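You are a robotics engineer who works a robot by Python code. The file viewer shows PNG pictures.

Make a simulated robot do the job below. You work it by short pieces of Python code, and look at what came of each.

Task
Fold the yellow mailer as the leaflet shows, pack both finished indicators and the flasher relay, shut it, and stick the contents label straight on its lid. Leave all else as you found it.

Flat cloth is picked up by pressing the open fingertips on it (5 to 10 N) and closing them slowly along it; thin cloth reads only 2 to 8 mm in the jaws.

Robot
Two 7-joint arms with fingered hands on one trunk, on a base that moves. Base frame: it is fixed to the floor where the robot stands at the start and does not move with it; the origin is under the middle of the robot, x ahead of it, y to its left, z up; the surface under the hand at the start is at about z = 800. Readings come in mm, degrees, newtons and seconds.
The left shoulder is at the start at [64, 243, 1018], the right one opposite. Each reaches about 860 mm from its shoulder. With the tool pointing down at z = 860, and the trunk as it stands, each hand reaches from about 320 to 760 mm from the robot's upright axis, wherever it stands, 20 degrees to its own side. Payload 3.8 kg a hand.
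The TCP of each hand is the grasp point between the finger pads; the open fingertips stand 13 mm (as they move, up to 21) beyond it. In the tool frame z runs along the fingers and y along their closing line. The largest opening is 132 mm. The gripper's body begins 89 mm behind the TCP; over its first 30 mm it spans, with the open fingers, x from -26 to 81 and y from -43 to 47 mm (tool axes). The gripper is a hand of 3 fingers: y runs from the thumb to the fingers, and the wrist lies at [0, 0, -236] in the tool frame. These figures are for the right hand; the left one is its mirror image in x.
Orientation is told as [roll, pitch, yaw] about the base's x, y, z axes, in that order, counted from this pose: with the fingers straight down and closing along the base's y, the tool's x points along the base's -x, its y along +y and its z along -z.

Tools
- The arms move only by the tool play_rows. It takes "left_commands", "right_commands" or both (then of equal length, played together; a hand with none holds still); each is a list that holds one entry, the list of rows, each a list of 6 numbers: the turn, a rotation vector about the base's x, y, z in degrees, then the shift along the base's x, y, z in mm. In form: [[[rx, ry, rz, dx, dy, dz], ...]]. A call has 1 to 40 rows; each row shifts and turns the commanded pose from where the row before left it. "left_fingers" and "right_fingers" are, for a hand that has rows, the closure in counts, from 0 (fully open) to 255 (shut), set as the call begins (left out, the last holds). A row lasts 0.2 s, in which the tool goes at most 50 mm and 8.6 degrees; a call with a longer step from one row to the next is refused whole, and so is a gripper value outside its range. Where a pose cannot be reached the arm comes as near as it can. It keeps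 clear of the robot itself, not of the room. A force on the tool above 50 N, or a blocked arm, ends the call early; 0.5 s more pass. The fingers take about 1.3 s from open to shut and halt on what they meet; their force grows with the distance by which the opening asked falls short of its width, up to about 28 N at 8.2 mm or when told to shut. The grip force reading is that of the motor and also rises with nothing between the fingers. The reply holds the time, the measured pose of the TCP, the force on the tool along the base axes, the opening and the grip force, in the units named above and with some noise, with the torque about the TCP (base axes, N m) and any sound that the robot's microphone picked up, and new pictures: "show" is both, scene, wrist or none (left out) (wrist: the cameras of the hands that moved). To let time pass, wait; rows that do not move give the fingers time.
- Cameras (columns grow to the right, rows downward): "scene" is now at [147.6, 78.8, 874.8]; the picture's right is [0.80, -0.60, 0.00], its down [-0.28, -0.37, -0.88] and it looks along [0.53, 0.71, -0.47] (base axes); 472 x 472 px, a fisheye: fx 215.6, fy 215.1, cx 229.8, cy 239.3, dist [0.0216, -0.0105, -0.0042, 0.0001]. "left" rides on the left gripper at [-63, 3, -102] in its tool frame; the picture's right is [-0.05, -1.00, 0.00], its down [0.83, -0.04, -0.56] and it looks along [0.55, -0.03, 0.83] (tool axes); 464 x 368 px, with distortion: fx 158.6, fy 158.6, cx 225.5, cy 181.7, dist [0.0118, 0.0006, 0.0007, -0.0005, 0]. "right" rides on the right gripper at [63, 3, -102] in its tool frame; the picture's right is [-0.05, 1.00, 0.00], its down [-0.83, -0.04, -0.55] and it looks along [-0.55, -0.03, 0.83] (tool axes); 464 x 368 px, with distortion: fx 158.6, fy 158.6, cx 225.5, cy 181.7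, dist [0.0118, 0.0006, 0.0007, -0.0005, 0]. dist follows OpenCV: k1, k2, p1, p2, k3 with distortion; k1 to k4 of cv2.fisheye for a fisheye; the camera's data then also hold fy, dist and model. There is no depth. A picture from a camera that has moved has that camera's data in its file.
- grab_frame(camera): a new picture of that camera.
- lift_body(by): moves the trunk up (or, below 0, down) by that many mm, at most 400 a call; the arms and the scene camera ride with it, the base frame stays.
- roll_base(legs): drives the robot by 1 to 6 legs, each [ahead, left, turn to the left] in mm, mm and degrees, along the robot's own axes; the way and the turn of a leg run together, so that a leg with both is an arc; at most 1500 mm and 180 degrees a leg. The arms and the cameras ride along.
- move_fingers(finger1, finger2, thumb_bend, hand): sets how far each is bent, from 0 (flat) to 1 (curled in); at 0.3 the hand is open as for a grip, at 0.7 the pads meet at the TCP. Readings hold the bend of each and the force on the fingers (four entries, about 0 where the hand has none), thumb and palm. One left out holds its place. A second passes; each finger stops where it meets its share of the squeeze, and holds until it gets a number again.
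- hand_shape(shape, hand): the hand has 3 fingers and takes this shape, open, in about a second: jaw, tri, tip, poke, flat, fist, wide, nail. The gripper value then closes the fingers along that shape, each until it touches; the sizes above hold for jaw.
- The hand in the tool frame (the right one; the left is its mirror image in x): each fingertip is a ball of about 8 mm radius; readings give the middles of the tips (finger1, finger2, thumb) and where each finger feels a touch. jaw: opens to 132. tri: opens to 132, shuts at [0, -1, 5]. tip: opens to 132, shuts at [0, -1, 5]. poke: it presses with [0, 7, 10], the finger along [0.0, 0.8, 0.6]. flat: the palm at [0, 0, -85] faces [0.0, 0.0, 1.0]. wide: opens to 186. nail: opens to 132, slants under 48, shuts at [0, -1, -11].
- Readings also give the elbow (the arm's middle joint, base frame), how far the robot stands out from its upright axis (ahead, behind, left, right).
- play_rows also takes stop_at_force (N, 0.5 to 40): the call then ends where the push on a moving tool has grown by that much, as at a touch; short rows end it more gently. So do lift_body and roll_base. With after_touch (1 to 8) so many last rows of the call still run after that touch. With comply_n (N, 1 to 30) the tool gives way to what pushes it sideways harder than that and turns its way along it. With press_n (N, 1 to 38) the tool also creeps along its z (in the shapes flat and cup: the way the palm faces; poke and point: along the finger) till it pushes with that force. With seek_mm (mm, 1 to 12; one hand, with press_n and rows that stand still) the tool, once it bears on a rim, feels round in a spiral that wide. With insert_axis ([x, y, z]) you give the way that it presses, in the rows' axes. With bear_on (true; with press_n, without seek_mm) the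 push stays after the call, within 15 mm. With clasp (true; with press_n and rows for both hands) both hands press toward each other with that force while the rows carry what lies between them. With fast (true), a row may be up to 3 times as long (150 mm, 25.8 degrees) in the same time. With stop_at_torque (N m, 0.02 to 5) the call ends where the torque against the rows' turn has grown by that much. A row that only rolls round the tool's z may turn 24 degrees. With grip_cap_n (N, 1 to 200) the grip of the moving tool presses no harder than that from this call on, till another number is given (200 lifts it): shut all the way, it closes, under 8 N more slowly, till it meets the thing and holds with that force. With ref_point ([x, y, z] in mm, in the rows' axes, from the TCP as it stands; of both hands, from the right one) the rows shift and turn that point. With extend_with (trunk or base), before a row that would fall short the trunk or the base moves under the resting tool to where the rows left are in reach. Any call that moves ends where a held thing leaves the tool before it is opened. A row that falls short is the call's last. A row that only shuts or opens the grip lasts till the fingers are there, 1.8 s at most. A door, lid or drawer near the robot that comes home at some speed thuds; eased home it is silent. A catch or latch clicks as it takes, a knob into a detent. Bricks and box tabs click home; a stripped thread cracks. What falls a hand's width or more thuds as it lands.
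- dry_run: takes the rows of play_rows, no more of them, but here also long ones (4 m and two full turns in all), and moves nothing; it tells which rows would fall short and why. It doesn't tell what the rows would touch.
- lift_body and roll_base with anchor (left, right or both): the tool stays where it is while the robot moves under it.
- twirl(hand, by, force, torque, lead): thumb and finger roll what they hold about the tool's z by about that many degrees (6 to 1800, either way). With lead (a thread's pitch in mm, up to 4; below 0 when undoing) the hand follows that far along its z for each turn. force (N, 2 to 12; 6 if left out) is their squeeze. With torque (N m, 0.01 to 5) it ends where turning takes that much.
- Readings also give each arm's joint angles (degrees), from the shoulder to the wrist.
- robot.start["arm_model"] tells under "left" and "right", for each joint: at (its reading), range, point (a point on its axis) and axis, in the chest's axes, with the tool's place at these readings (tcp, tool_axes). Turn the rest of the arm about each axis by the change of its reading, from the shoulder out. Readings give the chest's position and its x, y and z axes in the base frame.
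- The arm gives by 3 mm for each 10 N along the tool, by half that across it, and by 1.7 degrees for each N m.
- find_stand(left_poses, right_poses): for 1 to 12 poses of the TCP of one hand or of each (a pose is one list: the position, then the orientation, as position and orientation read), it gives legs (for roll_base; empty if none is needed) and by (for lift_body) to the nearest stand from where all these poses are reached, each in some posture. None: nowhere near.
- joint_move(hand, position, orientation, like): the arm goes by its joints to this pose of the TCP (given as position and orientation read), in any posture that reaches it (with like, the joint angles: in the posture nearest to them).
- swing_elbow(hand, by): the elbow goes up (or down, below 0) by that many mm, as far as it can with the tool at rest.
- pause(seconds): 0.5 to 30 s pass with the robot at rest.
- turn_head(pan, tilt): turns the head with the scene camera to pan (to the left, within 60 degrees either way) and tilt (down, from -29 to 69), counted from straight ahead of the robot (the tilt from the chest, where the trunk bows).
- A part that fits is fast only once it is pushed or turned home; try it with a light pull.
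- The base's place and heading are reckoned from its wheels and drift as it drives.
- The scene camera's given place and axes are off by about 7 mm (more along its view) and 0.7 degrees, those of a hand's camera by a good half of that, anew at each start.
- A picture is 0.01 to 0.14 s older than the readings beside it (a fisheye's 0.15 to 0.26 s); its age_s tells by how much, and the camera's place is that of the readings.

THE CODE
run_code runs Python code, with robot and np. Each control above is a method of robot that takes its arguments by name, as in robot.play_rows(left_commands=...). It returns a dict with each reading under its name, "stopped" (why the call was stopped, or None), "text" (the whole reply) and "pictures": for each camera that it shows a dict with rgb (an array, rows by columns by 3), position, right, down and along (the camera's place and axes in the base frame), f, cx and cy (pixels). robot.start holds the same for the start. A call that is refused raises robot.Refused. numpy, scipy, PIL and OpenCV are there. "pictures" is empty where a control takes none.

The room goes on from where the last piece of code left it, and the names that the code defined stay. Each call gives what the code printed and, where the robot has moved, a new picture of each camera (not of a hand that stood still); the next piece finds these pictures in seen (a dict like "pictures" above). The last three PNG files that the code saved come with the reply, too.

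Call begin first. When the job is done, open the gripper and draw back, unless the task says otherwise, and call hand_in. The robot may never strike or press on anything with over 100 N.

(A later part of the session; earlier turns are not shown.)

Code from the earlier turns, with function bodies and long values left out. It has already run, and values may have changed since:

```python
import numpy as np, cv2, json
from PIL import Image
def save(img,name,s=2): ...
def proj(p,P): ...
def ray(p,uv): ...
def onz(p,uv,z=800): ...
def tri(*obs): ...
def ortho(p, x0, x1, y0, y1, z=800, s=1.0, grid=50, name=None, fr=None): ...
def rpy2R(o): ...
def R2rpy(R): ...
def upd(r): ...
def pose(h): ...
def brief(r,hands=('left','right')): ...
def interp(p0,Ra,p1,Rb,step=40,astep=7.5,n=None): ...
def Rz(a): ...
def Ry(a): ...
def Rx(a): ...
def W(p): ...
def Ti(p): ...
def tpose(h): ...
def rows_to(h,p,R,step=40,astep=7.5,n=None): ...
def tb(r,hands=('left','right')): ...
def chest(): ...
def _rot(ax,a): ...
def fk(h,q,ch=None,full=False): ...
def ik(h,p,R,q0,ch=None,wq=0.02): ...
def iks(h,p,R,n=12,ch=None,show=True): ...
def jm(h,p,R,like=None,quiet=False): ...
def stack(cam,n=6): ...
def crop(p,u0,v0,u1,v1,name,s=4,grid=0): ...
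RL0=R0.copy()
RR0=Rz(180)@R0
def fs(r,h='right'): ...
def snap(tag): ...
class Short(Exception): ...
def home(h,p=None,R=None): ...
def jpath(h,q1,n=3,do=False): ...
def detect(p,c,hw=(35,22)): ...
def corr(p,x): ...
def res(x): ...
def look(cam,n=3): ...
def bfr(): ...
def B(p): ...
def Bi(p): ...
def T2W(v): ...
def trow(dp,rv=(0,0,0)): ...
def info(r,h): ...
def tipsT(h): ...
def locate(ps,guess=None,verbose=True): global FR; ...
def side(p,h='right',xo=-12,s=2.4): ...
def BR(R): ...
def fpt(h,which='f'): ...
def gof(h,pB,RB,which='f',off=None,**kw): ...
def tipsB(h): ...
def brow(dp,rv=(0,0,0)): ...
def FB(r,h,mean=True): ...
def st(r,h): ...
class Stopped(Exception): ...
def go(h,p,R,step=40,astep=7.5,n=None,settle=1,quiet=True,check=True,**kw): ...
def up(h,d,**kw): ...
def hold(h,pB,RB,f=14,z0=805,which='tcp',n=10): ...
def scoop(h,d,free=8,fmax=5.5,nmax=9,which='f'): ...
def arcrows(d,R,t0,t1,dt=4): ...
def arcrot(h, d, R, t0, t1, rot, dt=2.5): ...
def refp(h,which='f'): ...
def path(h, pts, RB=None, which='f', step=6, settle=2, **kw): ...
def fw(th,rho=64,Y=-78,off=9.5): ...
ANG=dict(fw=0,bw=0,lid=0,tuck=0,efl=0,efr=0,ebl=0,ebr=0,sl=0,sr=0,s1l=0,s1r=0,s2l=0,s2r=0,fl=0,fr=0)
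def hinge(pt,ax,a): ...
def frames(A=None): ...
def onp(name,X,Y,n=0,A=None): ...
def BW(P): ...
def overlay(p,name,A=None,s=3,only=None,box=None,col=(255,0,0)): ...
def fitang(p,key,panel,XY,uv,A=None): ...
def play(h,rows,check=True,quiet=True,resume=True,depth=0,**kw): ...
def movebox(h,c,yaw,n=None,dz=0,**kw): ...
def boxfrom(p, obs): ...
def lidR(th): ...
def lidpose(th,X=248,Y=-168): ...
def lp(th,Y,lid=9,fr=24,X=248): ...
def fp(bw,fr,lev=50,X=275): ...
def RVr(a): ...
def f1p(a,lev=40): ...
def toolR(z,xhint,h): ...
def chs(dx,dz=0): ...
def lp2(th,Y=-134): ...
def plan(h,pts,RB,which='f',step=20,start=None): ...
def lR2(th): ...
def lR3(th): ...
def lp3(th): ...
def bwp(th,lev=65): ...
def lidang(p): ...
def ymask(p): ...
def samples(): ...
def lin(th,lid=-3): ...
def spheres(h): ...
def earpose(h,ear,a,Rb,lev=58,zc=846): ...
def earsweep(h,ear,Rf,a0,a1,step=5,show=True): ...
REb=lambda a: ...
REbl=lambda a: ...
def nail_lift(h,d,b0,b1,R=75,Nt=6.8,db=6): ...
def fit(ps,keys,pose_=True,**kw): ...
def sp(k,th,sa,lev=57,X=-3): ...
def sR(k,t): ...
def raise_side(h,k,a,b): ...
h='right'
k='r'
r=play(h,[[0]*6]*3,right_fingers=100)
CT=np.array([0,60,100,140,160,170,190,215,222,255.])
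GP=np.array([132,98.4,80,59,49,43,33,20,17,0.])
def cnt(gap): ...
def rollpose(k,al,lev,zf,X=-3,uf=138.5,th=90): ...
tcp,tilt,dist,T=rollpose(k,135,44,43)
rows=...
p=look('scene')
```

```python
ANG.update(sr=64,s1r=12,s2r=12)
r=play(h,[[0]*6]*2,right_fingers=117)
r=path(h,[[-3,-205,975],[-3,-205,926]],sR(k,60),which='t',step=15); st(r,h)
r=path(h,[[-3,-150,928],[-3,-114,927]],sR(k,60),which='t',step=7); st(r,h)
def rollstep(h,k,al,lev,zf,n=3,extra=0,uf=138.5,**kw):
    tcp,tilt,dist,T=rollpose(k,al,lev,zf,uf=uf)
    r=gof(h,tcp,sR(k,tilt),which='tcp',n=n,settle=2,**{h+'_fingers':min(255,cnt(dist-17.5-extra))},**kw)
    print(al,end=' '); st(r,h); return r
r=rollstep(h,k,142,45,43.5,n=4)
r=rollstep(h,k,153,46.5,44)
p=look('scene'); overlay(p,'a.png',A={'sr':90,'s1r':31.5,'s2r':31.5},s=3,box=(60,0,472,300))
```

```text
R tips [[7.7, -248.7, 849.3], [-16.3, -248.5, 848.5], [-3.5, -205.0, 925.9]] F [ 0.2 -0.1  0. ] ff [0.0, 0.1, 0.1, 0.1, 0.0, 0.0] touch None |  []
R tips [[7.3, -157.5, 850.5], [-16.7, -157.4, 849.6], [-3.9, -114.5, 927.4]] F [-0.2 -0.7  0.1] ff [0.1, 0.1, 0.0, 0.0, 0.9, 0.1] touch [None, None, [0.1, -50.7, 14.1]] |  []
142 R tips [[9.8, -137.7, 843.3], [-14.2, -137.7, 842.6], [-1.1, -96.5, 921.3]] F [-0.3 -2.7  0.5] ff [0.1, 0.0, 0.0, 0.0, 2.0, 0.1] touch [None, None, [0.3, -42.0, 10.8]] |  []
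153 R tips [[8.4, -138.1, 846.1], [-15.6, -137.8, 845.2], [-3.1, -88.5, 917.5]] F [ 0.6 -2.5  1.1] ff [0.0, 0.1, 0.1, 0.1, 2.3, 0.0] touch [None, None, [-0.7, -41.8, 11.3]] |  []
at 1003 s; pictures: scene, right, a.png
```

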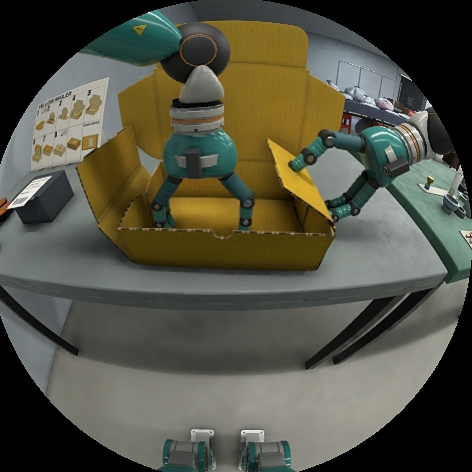

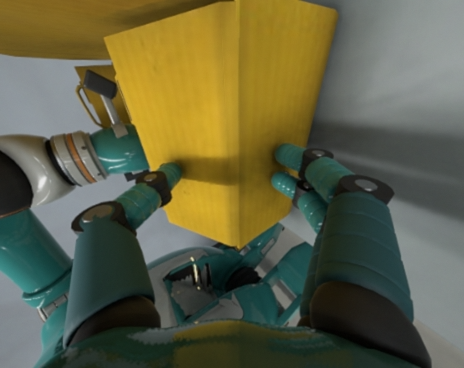

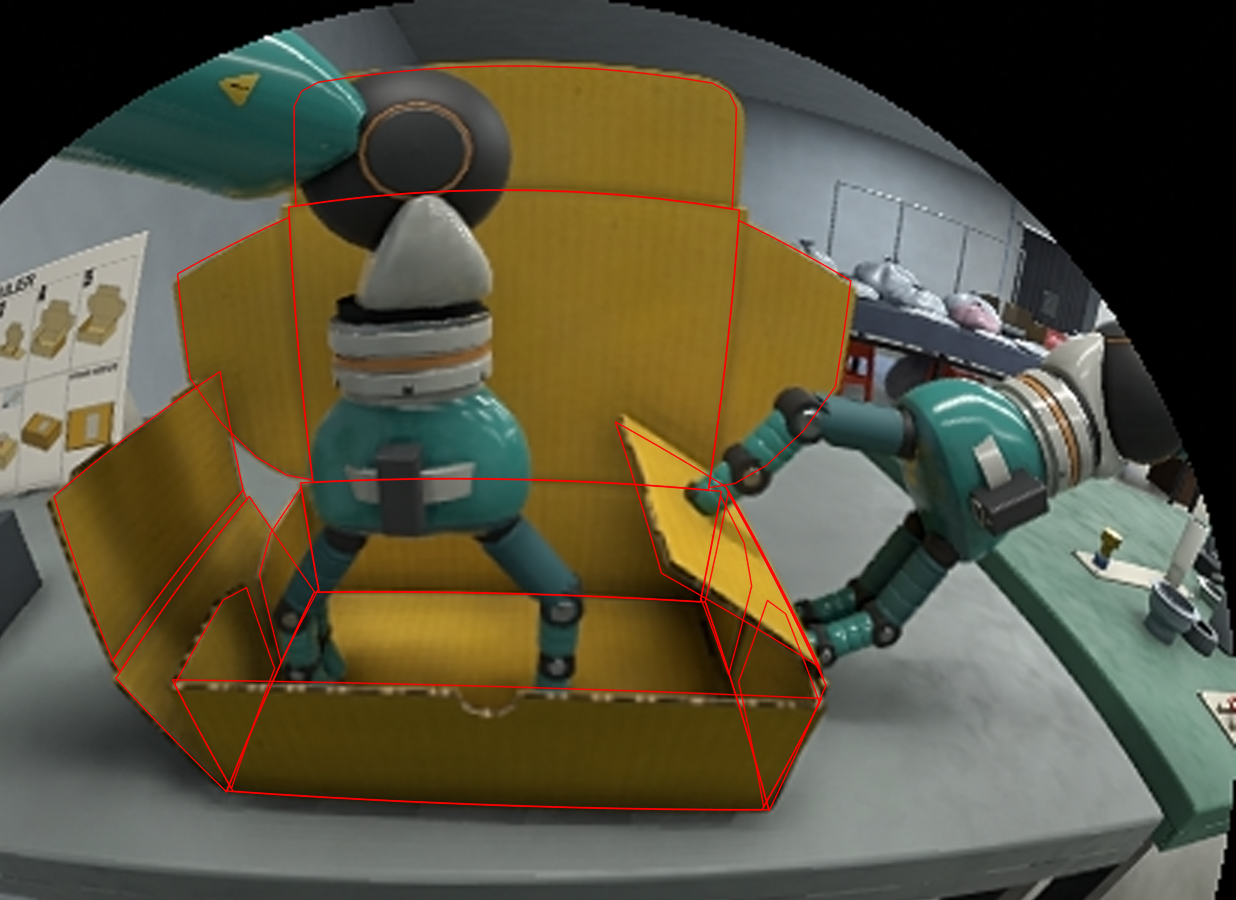

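```python
for al,lev,zf in [(165,48,45),(177,50,45),(189,50,45),(200,50,45)]:
    r=rollstep(h,k,al,lev,zf)
p=look('scene'); overlay(p,'a.png',A={'sr':90,'s1r':55,'s2r':55},s=3,box=(60,0,472,300))
```

```text
165 R tips [[8.8, -137.7, 844.8], [-15.3, -138.0, 844.7], [-4.5, -78.1, 908.8]] F [-0.3 -1.5  1.4] ff [0.0, 0.0, 0.1, 0.0, 2.3, 0.0] touch [None, None, [0.5, -40.8, 10.9]] |  []
177 R tips [[8.4, -137.2, 846.2], [-15.2, -137.7, 846.3], [-3.9, -71.7, 899.5]] F [-0.2 -1.7  1.9] ff [0.0, 0.1, 0.1, 0.0, 2.3, 0.1] touch [None, None, [0.2, -38.4, 10.9]] |  []
189 R tips [[10.2, -138.7, 843.3], [-13.8, -138.6, 843.0], [-1.7, -72.1, 886.0]] F [-0.5 -0.1  2.7] ff [0.0, 0.0, 0.1, 0.0, 2.6, 0.0] touch [None, None, [0.0, -36.0, 9.8]] |  []
200 R tips [[8.1, -138.8, 844.9], [-16.0, -139.2, 845.2], [-3.8, -73.8, 877.0]] F [ 1.2 -0.4  2.4] ff [0.0, 0.0, 0.1, 0.0, 2.3, 0.0] touch [None, None, [0.1, -31.7, 9.0]] |  []
at 1008 s; pictures: scene, right, a.png
```

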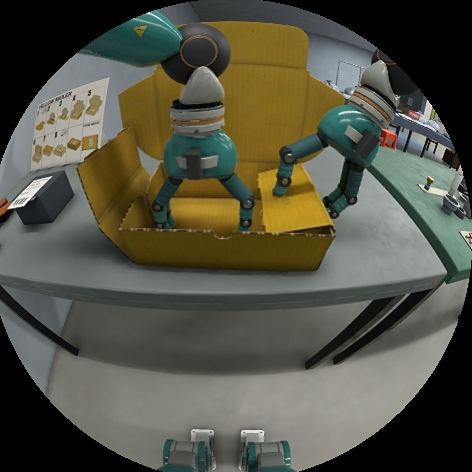

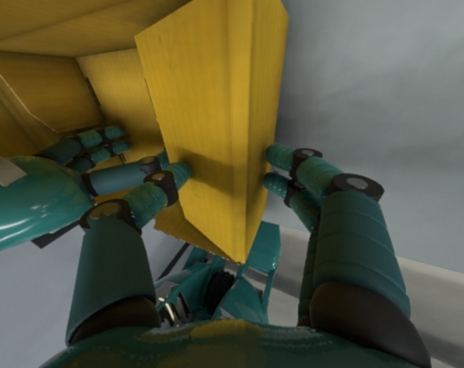

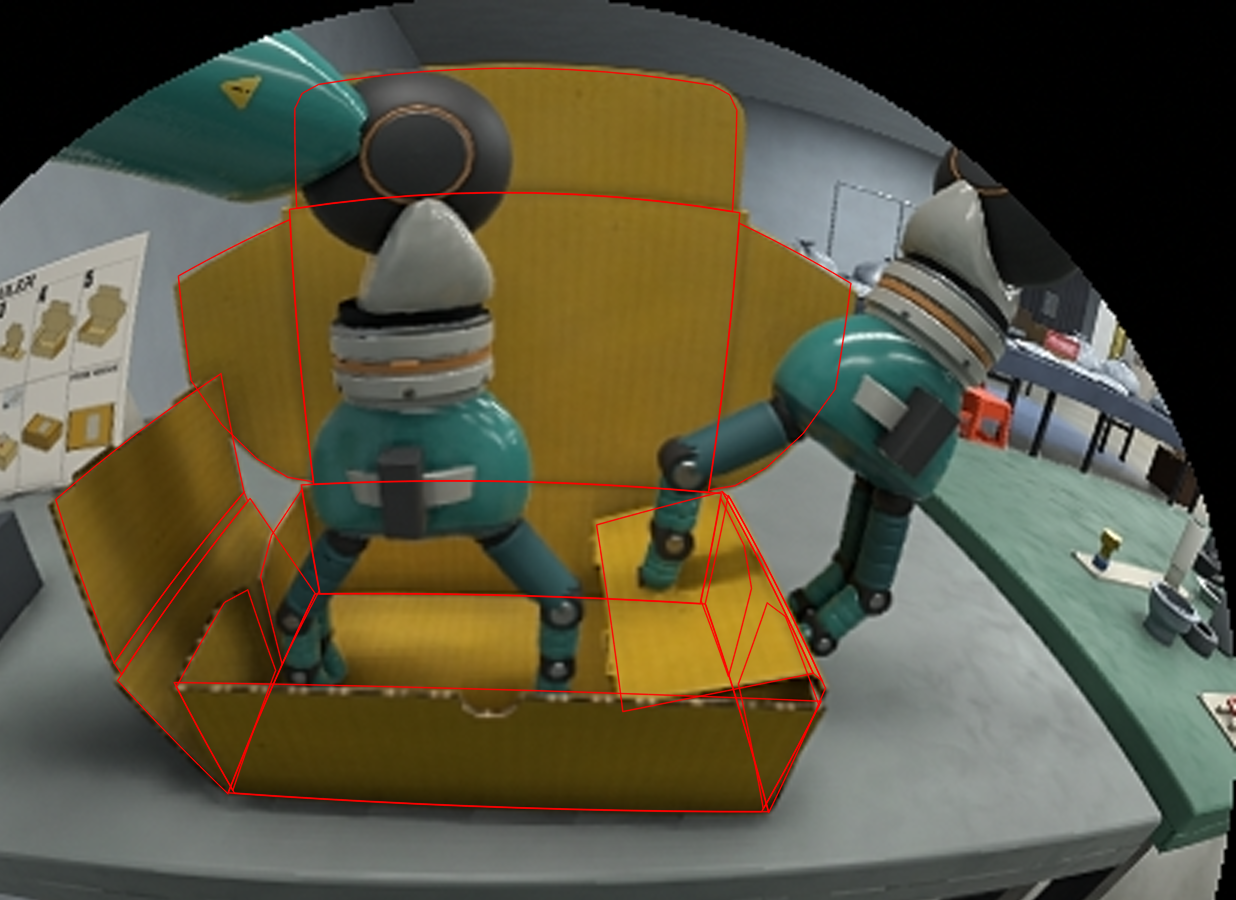

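```python
for al,lev,zf in [(211,50,44),(222,50,42),(233,51,39),(244,52,36)]:
    r=rollstep(h,k,al,lev,zf,uf=138)
p=look('scene'); overlay(p,'a.png',A={'sr':90,'s1r':77,'s2r':77},s=3,box=(60,0,472,300))
l=look('left'); overlay(l,'b.png',A={'sr':90,'s1r':77,'s2r':77},s=2,only=['base','s2r','sr'])
```

```text
211 R tips [[10.1, -133.2, 845.4], [-14.2, -133.5, 844.3], [-2.0, -73.9, 866.7]] F [-1.3 -1.2  1.9] ff [1.4, 1.2, 0.1, 0.1, 2.1, 0.0] touch [[12.1, 25.2, 7.4], [-11.2, 25.0, 7.0], [-0.5, -26.6, 9.8]] |  []
222 R tips [[8.2, -136.2, 841.1], [-15.7, -136.8, 839.7], [-3.9, -79.0, 856.5]] F [-0.6 -0.5  3.9] ff [0.4, 0.6, 0.1, 0.0, 2.1, 0.0] touch [[11.5, 21.8, 6.3], [-10.5, 22.0, 7.3], [-0.6, -24.2, 8.0]] |  []
233 R tips [[8.9, -136.5, 838.4], [-14.3, -136.1, 838.7], [-1.8, -84.7, 847.6]] F [-1.2 -0.6  3.2] ff [0.7, 0.5, 0.1, 0.0, 2.2, 0.1] touch [[10.5, 18.9, 6.3], [-12.2, 17.7, 5.7], [-0.6, -19.7, 7.4]] |  []
244 R tips [[8.0, -134.7, 836.5], [-16.6, -136.6, 837.3], [-4.0, -90.7, 840.5]] F [-0.1 -1.6  3.4] ff [0.9, 0.6, 0.0, 0.0, 1.5, 0.0] touch [[12.2, 15.0, 5.4], [-10.5, 13.7, 5.0], [-0.2, -15.3, 7.1]] |  []
at 1014 s; pictures: scene, right, a.png, b.png
```

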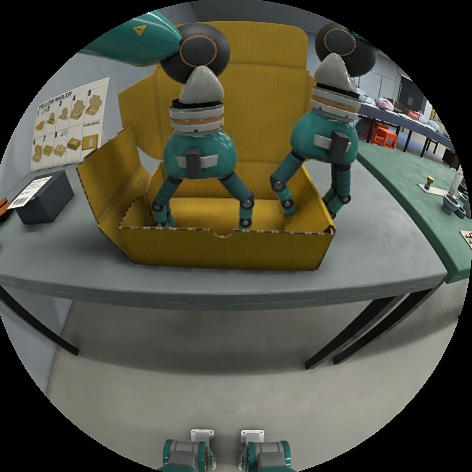

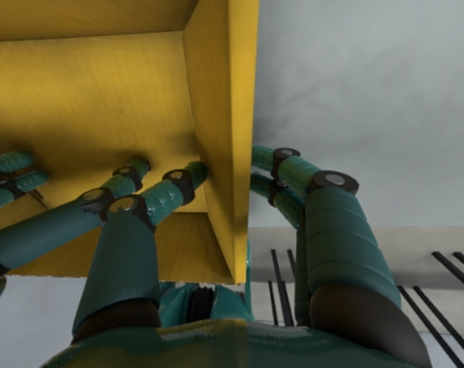

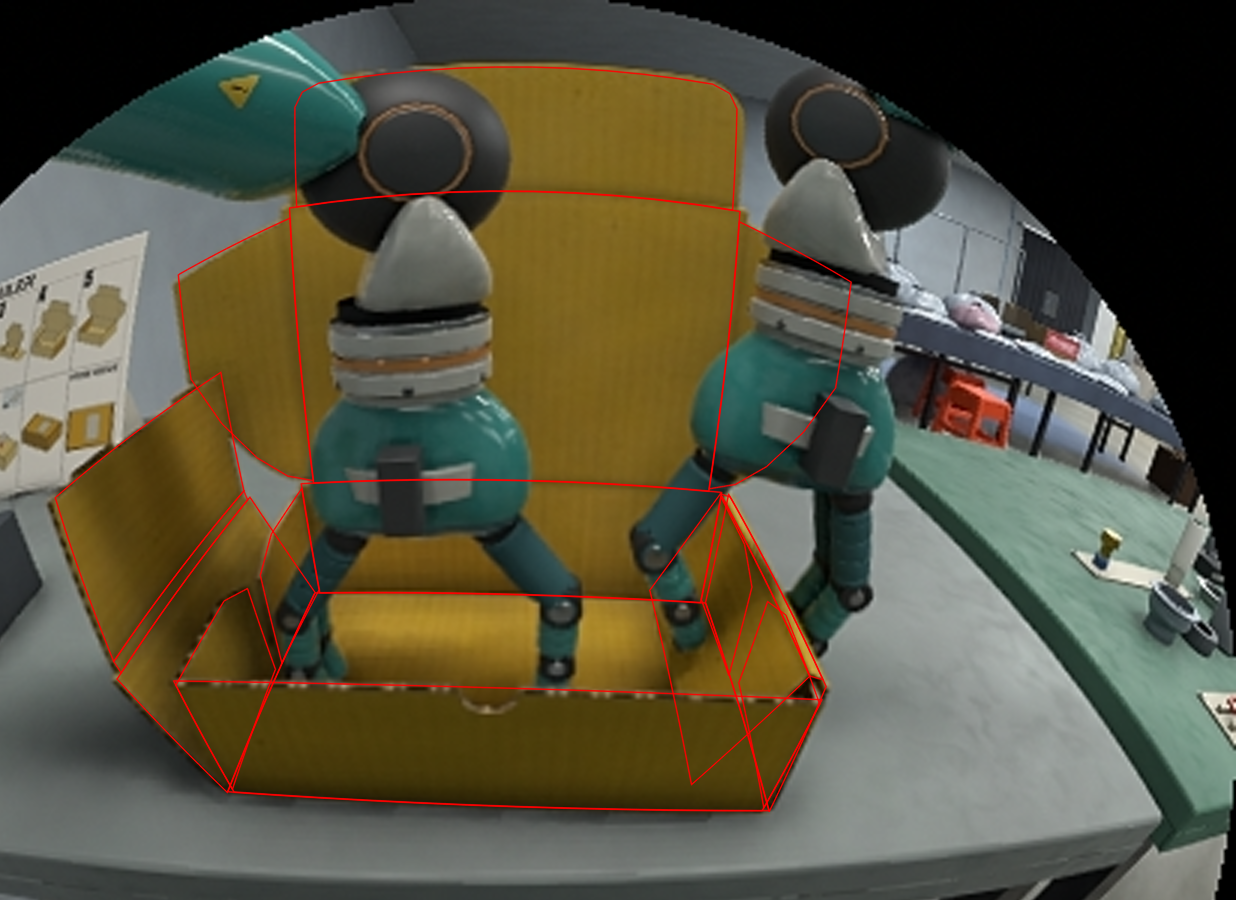

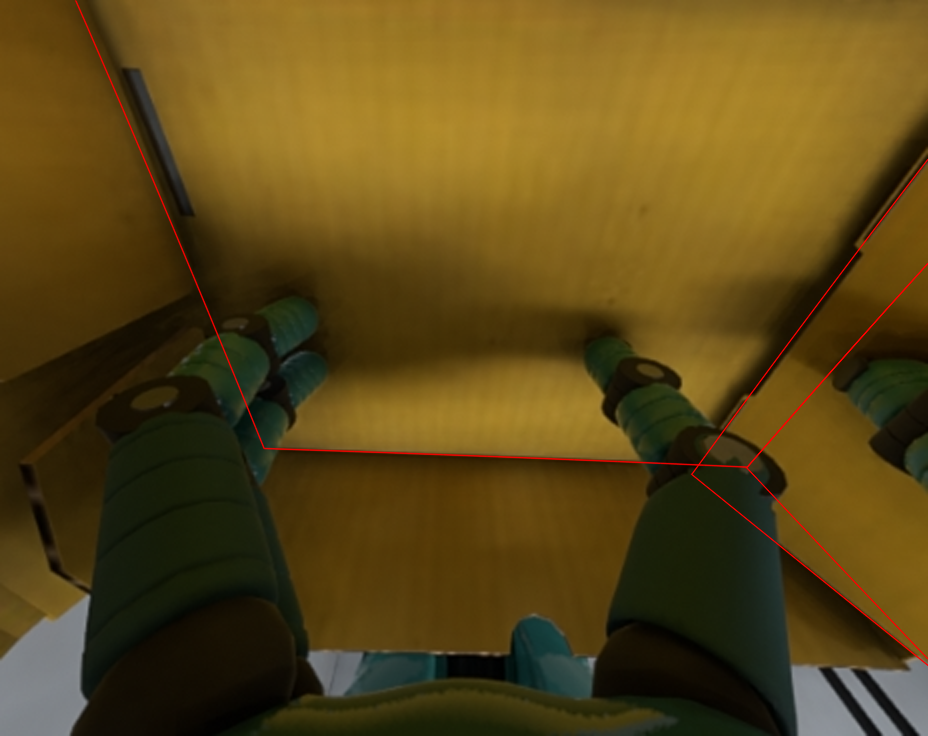

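```python
for al,lev,zf in [(253,53,33),(261,54,30),(268,55,28)]:
    r=rollstep(h,k,al,lev,zf,uf=137.5,grip_cap_n=20)
    fs(r,h)
l=look('left'); overlay(l,'b.png',A={'sr':90,'s1r':90,'s2r':90},s=2,only=['base','s2r','sr'])
```

```text
253 R tips [[9.4, -134.2, 830.5], [-14.5, -134.4, 830.9], [-2.5, -98.4, 832.0]] F [-0.5 -2.1  3.8] ff [0.8, 0.5, 0.0, 0.0, 1.2, 0.0] touch [[11.5, 9.8, 5.3], [-11.7, 9.9, 4.6], [0.1, -10.6, 5.2]] |  []
jaw [[12.0, 17.0, 5.5], [-11.9, 16.9, 5.1], [0.4, -18.9, 4.2]] [0.65, 0.65, 0.64] [0.8, 0.5, 0.0, 0.0, 1.2, 0.0] 21.1 1.4 None
261 R tips [[10.4, -136.1, 830.0], [-13.2, -135.4, 830.9], [-0.6, -105.6, 830.1]] F [-0.7 -1.3  2.2] ff [0.3, 0.3, 0.0, 0.0, 1.3, 0.0] touch [[11.7, 6.8, 4.0], [-11.8, 7.8, 3.8], [0.1, -7.5, 5.0]] |  []
jaw [[11.9, 14.2, 5.1], [-11.7, 13.7, 4.2], [0.8, -16.2, 3.9]] [0.67, 0.66, 0.65] [0.3, 0.3, 0.0, 0.0, 1.3, 0.0] 15.4 1.3 None
268 R tips [[9.7, -133.7, 829.8], [-14.1, -134.1, 829.8], [-2.4, -112.5, 828.9]] F [ 2.7 -0.2  1.8] ff [2.8, 2.3, 0.0, 0.0, 4.9, 0.0] touch [[12.1, 5.5, 4.0], [-10.7, 4.5, 4.0], [0.3, -4.5, 3.5]] |  []
jaw [[11.7, 10.7, 4.3], [-12.1, 11.0, 4.3], [-0.3, -10.6, 3.2]] [0.69, 0.69, 0.67] [2.8, 2.3, 0.0, 0.0, 4.9, 0.0] 11.6 7.5 None
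at 1018 s; pictures: scene, right, b.png
```

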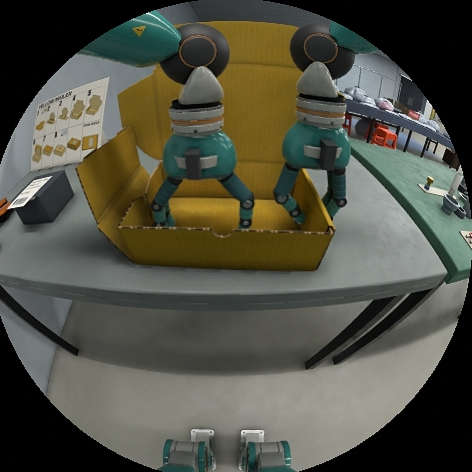

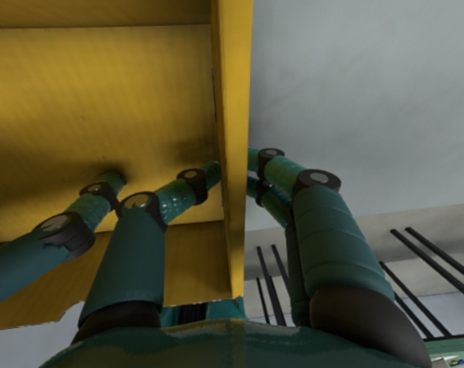

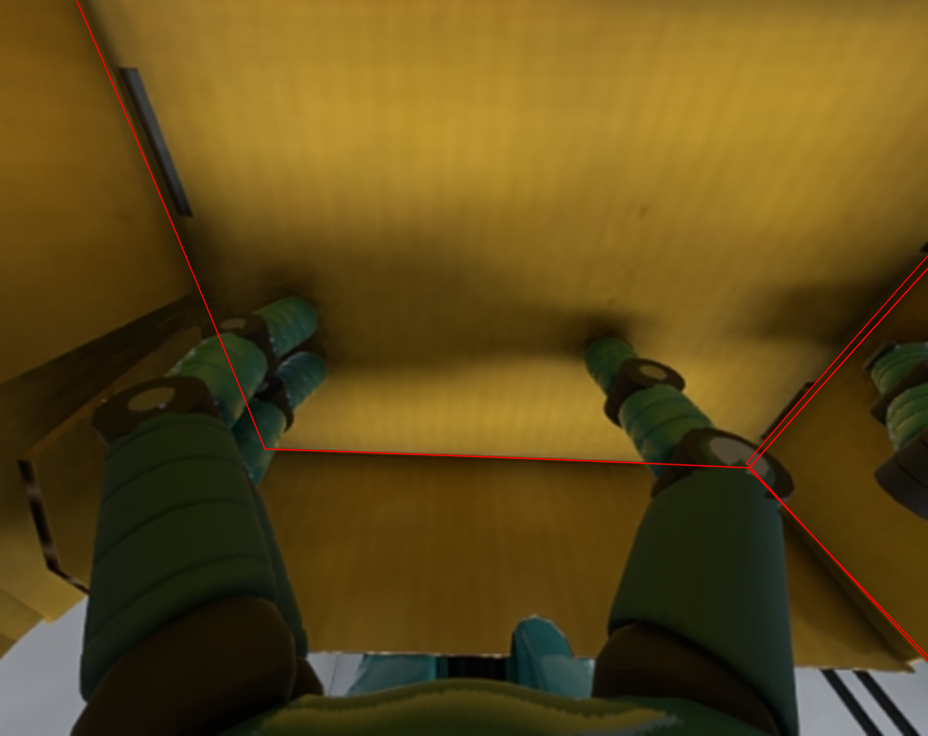

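```python
print(r['text'][-1500:])
r=play(h,[[0]*6]*5,right_fingers=255,grip_cap_n=20); fs(r,h); st(r,h)
print([kk for kk in r.keys()])
l=look('left'); save(l['rgb'][100:300,300:464],'b.png') if False else Image.fromarray(cv2.resize(l['rgb'][80:300,300:464],None,fx=5,fy=5,interpolation=cv2.INTER_CUBIC)).save('b.png')
```

```text
.9, 815.9]
left_orientation: [0.2, 0.0, 17.2]
left_wrist_force: [-1.1, 0.2, 16.1]
left_mean force: [-1.83, 0.94, 15.55]
left_still pressing with: 15
left_torque: [0.19, 0.06, -0.02]
left_grip_width: 99.9
left_gripper_force: 0.0
left_shape: jaw
left_bend: [0.39, 0.39, 0.39]
left_finger forces: [5.8, 3.9, 0.1, 0.0, 6.3, 0.0]
left_fingertips: [[-12.0, 58.6, 4.5], [12.0, 58.5, 4.6], [0.1, -59.9, 4.5]]
left_touch: [[-11.0, 61.9, 12.8], [12.2, 62.4, 13.7], [0.4, -66.7, 12.7]]
left_joint angles: [96.2, 31.7, -102.6, 88.8, -86.7, 60.7, -16.8]
left_elbow: [226.8, 376.8, 1196.3]
right_position: [455.4, 29.4, 833.1]
right_orientation: [5.3, 0.1, -162.3]
right_wrist_force: [2.7, 0.5, 2.2]
right_mean force: [2.65, 0.66, 1.81]
right_torque: [0.03, -0.04, 0.0]
right_grip_width: 11.6
right_gripper_force: 7.5
right_shape: jaw
right_bend: [0.69, 0.69, 0.67]
right_finger forces: [2.8, 2.3, 0.0, 0.0, 4.9, 0.0]
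right_fingertips: [[11.7, 10.7, 4.3], [-12.1, 11.0, 4.3], [-0.3, -10.6, 3.2]]
right_touch: [[12.1, 5.5, 4.0], [-10.7, 4.5, 4.0], [0.3, -4.5, 3.5]]
right_joint angles: [114.2, 33.3, -130.0, 94.4, -67.5, 44.1, -22.7]
right_elbow: [395.9, -142.8, 1290.2]
right joints allow a turn about the tool's z of: [210.0, -150.0]
trunk travel left (down, up): [-479.0, 3.0]
robot x, y, heading: [-11.3, -4.9, 19.3]
stands out: [537.0, 280.0, 351.0, 334.0]
chest position: [-25.6, -8.4, 1181.2]
chest axes: [[0.9355, 0.327, -0.1339], [-0.3299, 0.944, 0.0], [0.1264, 0.0442, 0.991]]
head pan, tilt: [-0.1, 45.0]
jaw [[11.7, 10.7, 4.3], [-11.8, 10.5, 4.5], [-0.9, -10.2, 2.0]] [0.69, 0.69, 0.67] [7.8, 7.7, 0.1, 0.1, 15.9, 0.0] 10.7 20.4 None
R tips [[9.7, -133.6, 829.5], [-13.8, -133.5, 829.2], [-3.0, -112.6, 829.9]] F [2.7 0.1 2.1] ff [7.8, 7.7, 0.1, 0.1, 15.9, 0.0] touch [[12.9, 5.6, 3.8], [-11.3, 4.8, 2.9], [-0.5, -4.6, 3.4]] |  []
['stopped', 'text', 't', 'left_position', 'left_orientation', 'left_wrist_force', 'left_mean force', 'left_still pressing with', 'left_torque', 'left_grip_width', 'left_gripper_force', 'left_shape', 'left_bend', 'left_finger forces', 'left_fingertips', 'left_touch', 'left_joint angles', 'left_elbow', 'right_position', 'right_orientation', 'right_wrist_force', 'right_mean force', 'right_torque', 'right_grip_width', 'right_gripper_force', 'right_shape', 'right_bend', 'right_finger forces', 'right_fingertips', 'right_touch', 'right_joint angles', 'right_elbow', "right joints allow a turn about the tool's z of", 'trunk travel left (down, up)', 'robot x, y, heading', 'stands out', 'chest position', 'chest axes', 'head pan, tilt', 'pictures']
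at 1019 s; pictures: scene, b.png
```

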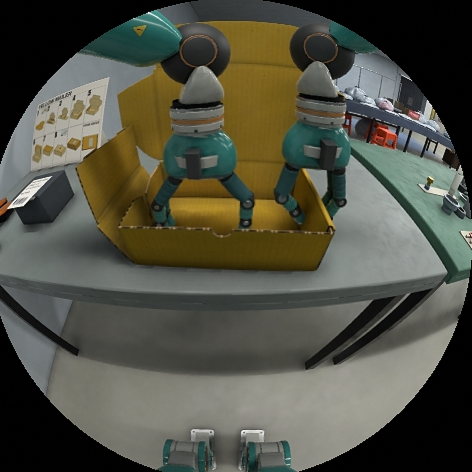

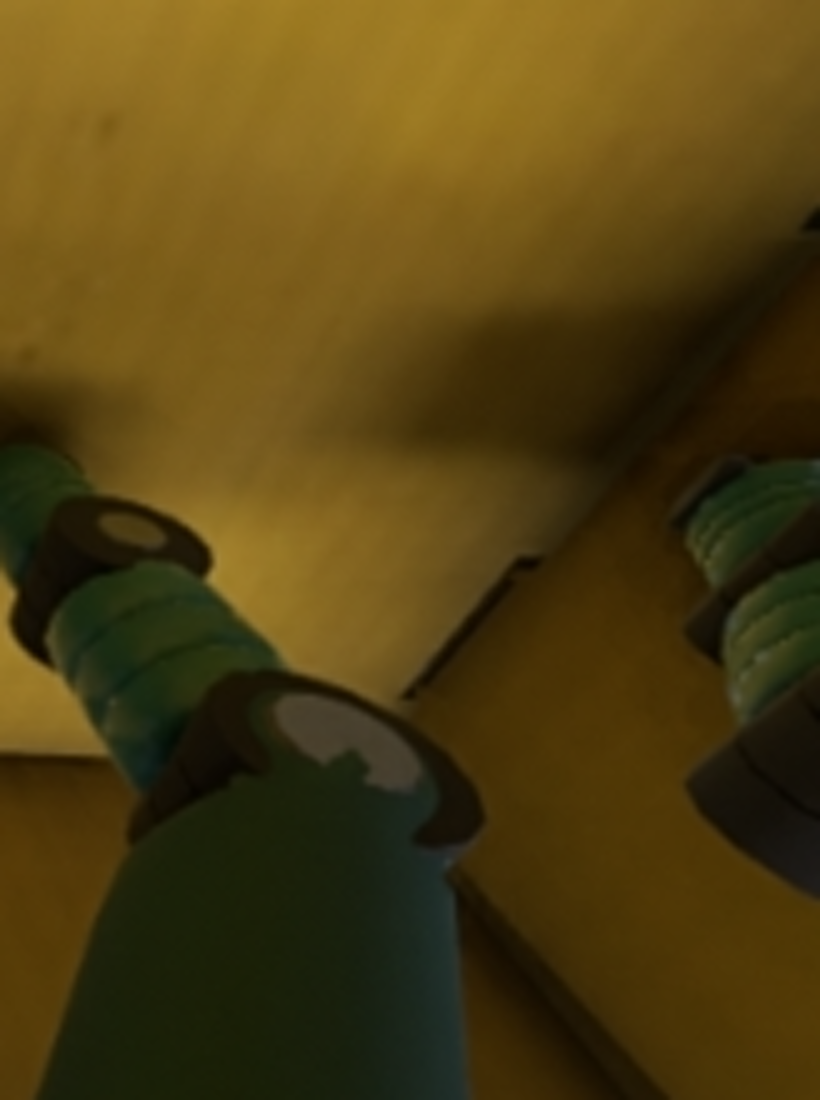

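```python
for c in (232,222,205,180):
    r=play(h,[[0]*6]*3,right_fingers=c); fs(r,h)
    print([l for l in r['text'].split('\n') if not l.startswith(('left_','right_','t:','trunk','robot x','stands','chest','head','right joints','left joints'))])
l=look('left'); Image.fromarray(cv2.resize(l['rgb'][80:300,300:464],None,fx=4,fy=4,interpolation=cv2.INTER_CUBIC)).save('b.png')
q=look('right'); Image.fromarray(cv2.resize(q['rgb'][0:330,120:330],None,fx=3,fy=3,interpolation=cv2.INTER_CUBIC)).save('c.png')
```

```text
jaw [[11.8, 12.9, 5.1], [-11.5, 12.0, 3.9], [-0.5, -12.2, 3.0]] [0.68, 0.68, 0.67] [0.9, 0.7, 0.0, 0.1, 2.3, 0.0] 11.3 0.1 None
[]
jaw [[12.2, 13.1, 3.8], [-12.1, 13.2, 4.3], [0.5, -13.9, 2.8]] [0.67, 0.67, 0.66] [0.1, 0.0, 0.0, 0.0, 0.3, 0.1] 17.1 0.1 None
[]
jaw [[11.9, 19.8, 5.1], [-11.1, 20.2, 5.1], [0.3, -22.0, 3.4]] [0.62, 0.63, 0.62] [0.0, 0.0, 0.0, 0.0, 0.0, 0.0] 26.3 0.0 None
[]
jaw [[11.8, 26.6, 5.3], [-12.7, 27.1, 5.1], [-0.8, -27.9, 3.5]] [0.58, 0.58, 0.58] [0.0, 0.0, 0.0, 0.0, 0.1, 0.1] 38.8 0.0 None
[]
at 1024 s; pictures: scene, right, b.png, c.png
```

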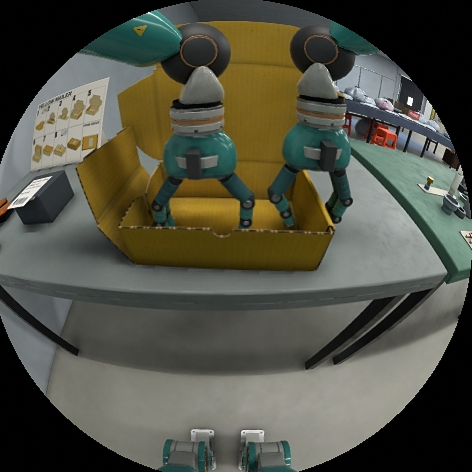

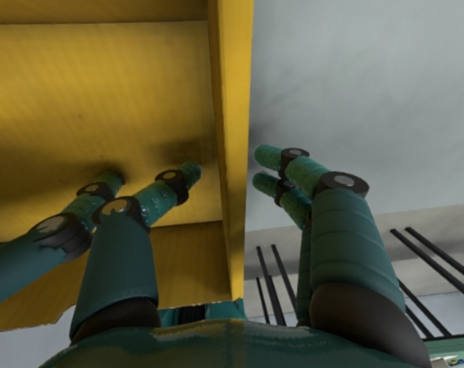

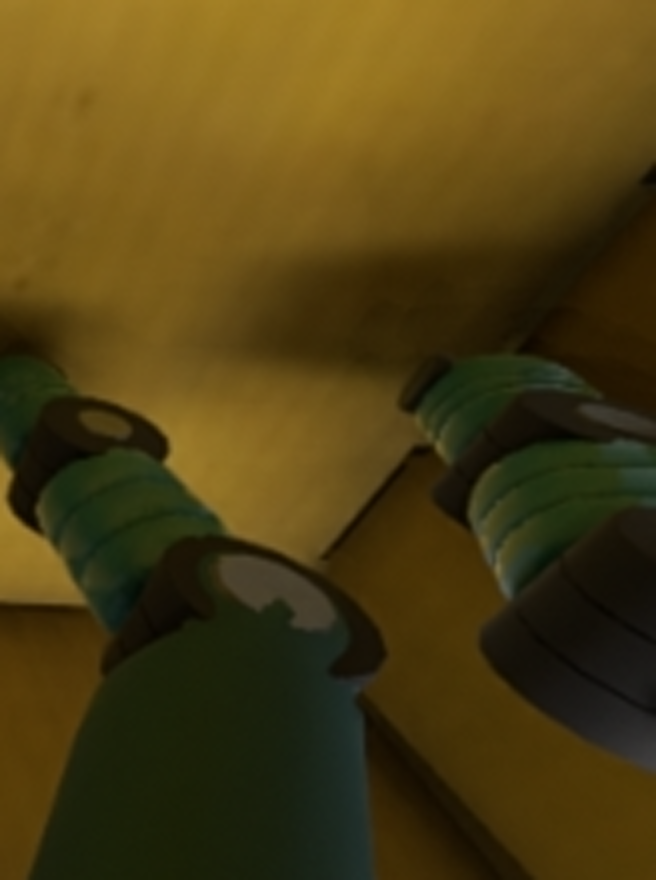

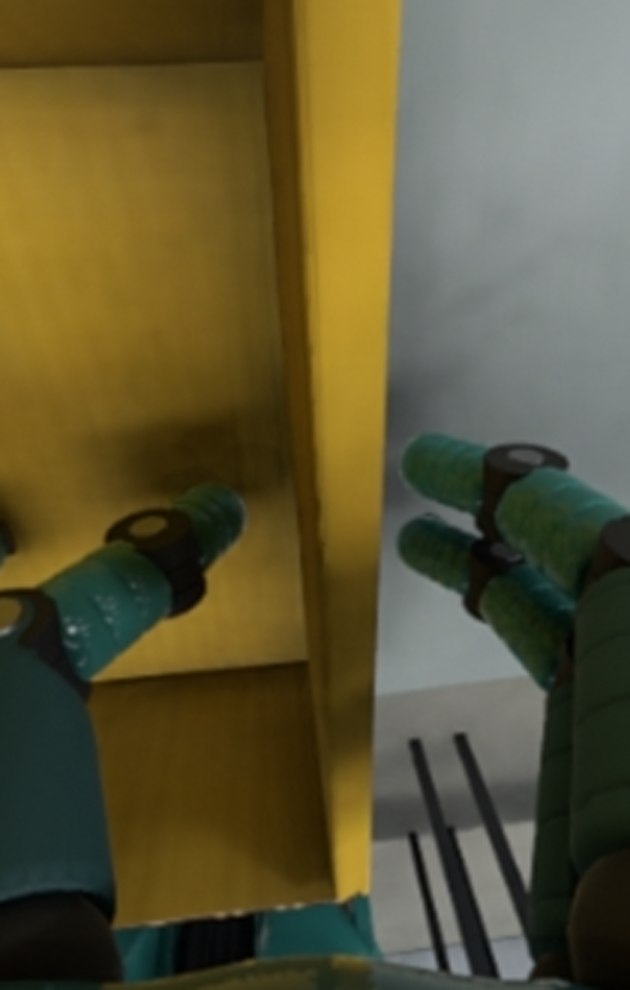

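```python
LOG=[]
_upd0=upd
def upd(r):
    LOG.append(r['text'])
    for l in r['text'].split('\n'):
        if l and not l.startswith(('left_','right_','t:','trunk','robot x','stands','chest','head','right joints','left joints','stopped')): print('  >>',l[:200])
    return _upd0(r)
ANG.update(sr=90,s1r=90,s2r=90,efr=90,fw=88)
r=play('right',[[0,0,0,0,0,15]]*8+[[0]*6]); st(r,'right')
r=path('right',[[-15,-170,985]],RR0,which='tcp',step=20)
r=play('left',[[0,0,0,0,0,4]]*3+[[0,0,0,0,0,25]]*7+[[0]*6]); st(r,'left')
r=path('left',[[-10,200,1000],[-3,260,970]],[RL0,sR('l',40)],which='tcp',step=25); tb(r)
p=look('scene'); q=look('right'); fit([p],['sl','fw'],pose_=True); overlay(p,'a.png',s=3,box=(60,0,472,300))
```

```text
R tips [[7.7, -150.4, 947.3], [-16.8, -151.0, 947.6], [-5.1, -96.1, 944.2]] F [0.4 0.1 0.3] ff [0.1, 0.0, 0.0, 0.1, 0.1, 0.0] touch None |  []
L tips [[-4.1, 92.0, 990.5], [-27.3, 92.7, 990.6], [-16.3, -25.5, 991.1]] F [-0.9  0.1  0.1] ff [0.1, 0.1, 0.0, 0.0, 0.0, 0.0] touch None |  []
t 1033.1 stopped: None
  left [449.5 262.9 968.9] [-40.    0.2  -1.5] F [-0.2 -0.   0.5] w 99.4 g 0.0 J [80, 82, -84, 91, -40, 62, -82]
  right [ 427.3 -166.6  983.8] [ 1.000e-01 -2.000e-01  1.782e+02] F [-0.4  0.   0.5] w 39.0 g 0.1 J [127, 56, -124, 106, -60, 57, -33]
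  > left joints allow a turn about the tool's z of: [100.0, -280.0]
fit [445.6   2.9  -1.6] {'sl': 65.7, 'fw': 84.6} n 308 med 0.31
at 1033 s; pictures: scene, right, left, a.png
```

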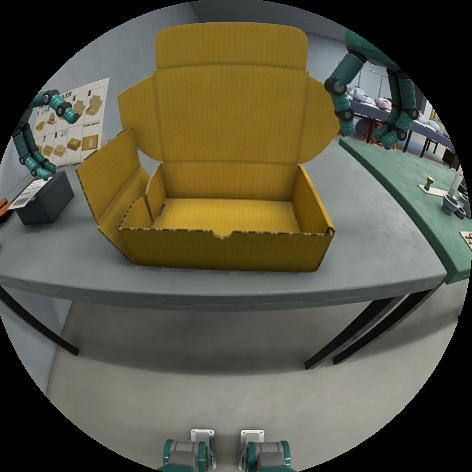

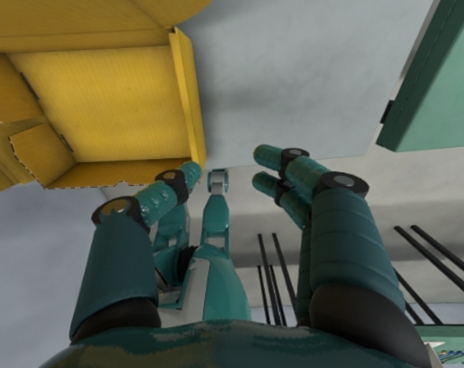

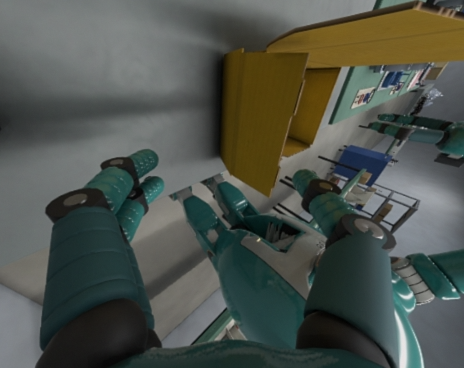

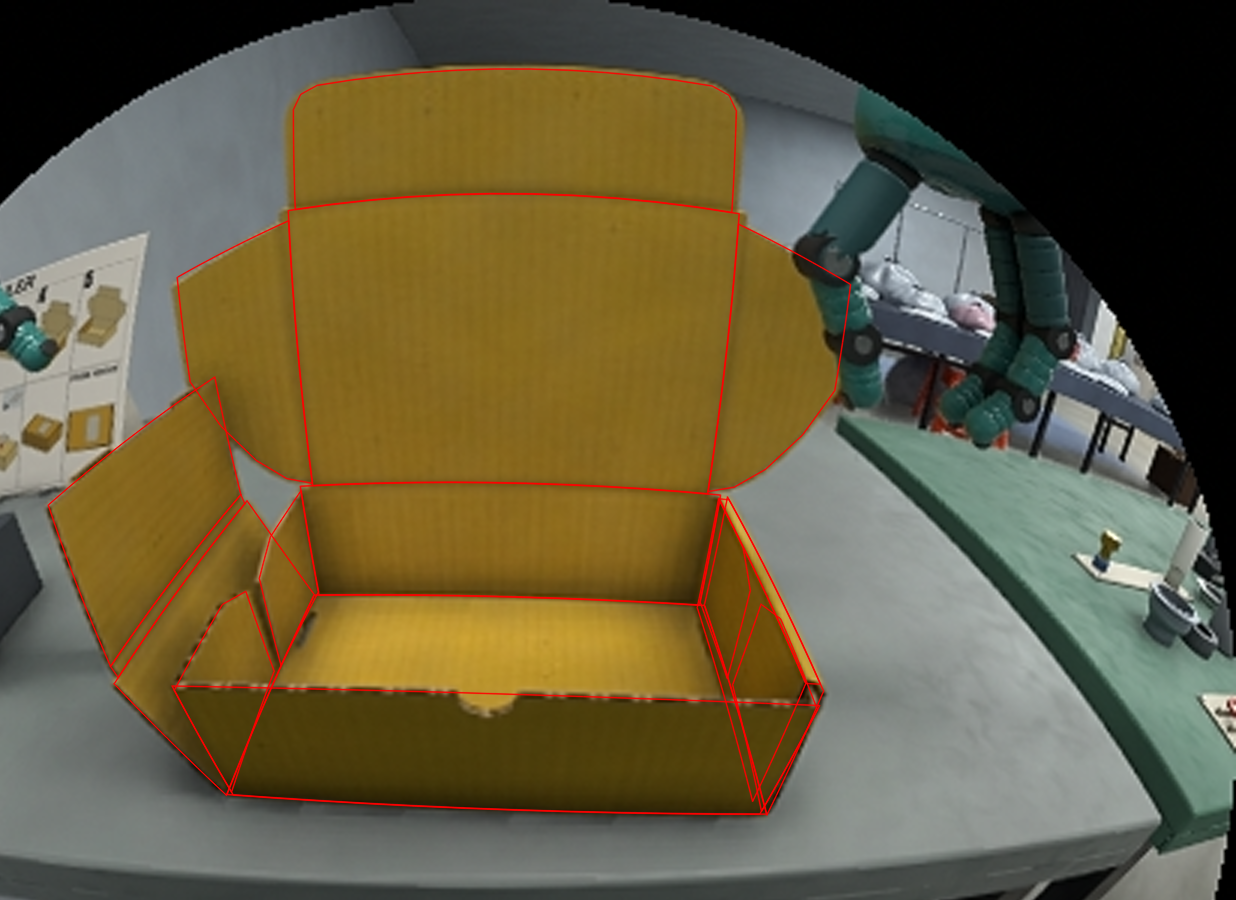

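```python
r=play('right',[[0]*6]*3,right_fingers=60)
r=path('right',[[-15,-38,975],[-15,-38,900]],RR0,which='tcp',step=25)
r=hold('right',[-15,-38],RR0,f=15,z0=826)
h='left';k='l'
r=play(h,[[0]*6]*3,left_fingers=117)
tcp,tilt,dist,T=rollpose(k,135,44,43)
rows=plan(h,[tcp+[0,110,10],tcp+[0,50,5],tcp,rollpose(k,180,50,45)[0],rollpose(k,225,50,42)[0],rollpose(k,270,55,27)[0]],[sR(k,t) for t in (60,60,60,33,8,0)],which='tcp')
print(robot.dry_run(left_commands=[rows])['text'])
r=path(h,[[-3,205,985],[-3,205,926]],sR(k,60),which='t',step=15); st(r,h)
r=path(h,[[-3,150,928],[-3,114,927]],sR(k,60),which='t',step=7); st(r,h)
r=rollstep(h,k,142,45,43.5,n=4,uf=139)
r=rollstep(h,k,153,46.5,44,uf=139)
p=look('scene'); overlay(p,'a.png',A={'sl':90,'s1l':31.5,'s2l':31.5},s=3,box=(60,0,472,300))
```

```text
R tips [[-0.9, -95.4, 811.6], [-25.5, -96.4, 812.5], [-13.8, 24.0, 811.4]] F [-1.8 -0.6 14.2] ff [5.4, 4.9, 0.1, 0.1, 5.1, 0.1] touch [[11.4, 62.4, 12.8], [-10.8, 64.1, 12.6], [1.1, -66.2, 14.1]] |  []
every row is in reach
left fingertips at the last pose, as now bent (base frame): [[379.0, 309.0, 825.0], [356.0, 302.0, 825.0], [394.0, 222.0, 826.0]]
L tips [[9.0, 244.7, 850.6], [-15.1, 245.4, 849.3], [-3.5, 202.7, 927.2]] F [-0.1  0.3 -0.2] ff [0.0, 0.0, 0.0, 0.0, 0.0, 0.0] touch None |  []
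L tips [[9.5, 157.2, 849.2], [-14.6, 157.9, 847.9], [-3.0, 115.3, 925.9]] F [0.2 1.  0.1] ff [0.1, 0.0, 0.0, 0.0, 0.6, 0.0] touch [None, None, [-0.4, -49.7, 13.8]] |  []
142 L tips [[8.5, 138.1, 843.3], [-15.9, 137.8, 843.4], [-3.7, 96.3, 921.9]] F [0.3 3.1 1. ] ff [0.6, 0.4, 0.0, 0.0, 2.3, 0.0] touch [[-11.0, 40.7, 11.5], [12.3, 41.4, 13.0], [-0.2, -41.2, 11.8]] |  []
153 L tips [[9.3, 137.1, 844.1], [-14.1, 137.4, 844.2], [-2.9, 86.2, 915.9]] F [-1.3  3.3  1.2] ff [0.6, 0.4, 0.0, 0.0, 2.3, 0.1] touch [[-10.4, 39.2, 10.9], [11.8, 39.3, 10.5], [0.1, -41.3, 12.0]] |  []
at 1054 s; pictures: scene, right, left, a.png
```

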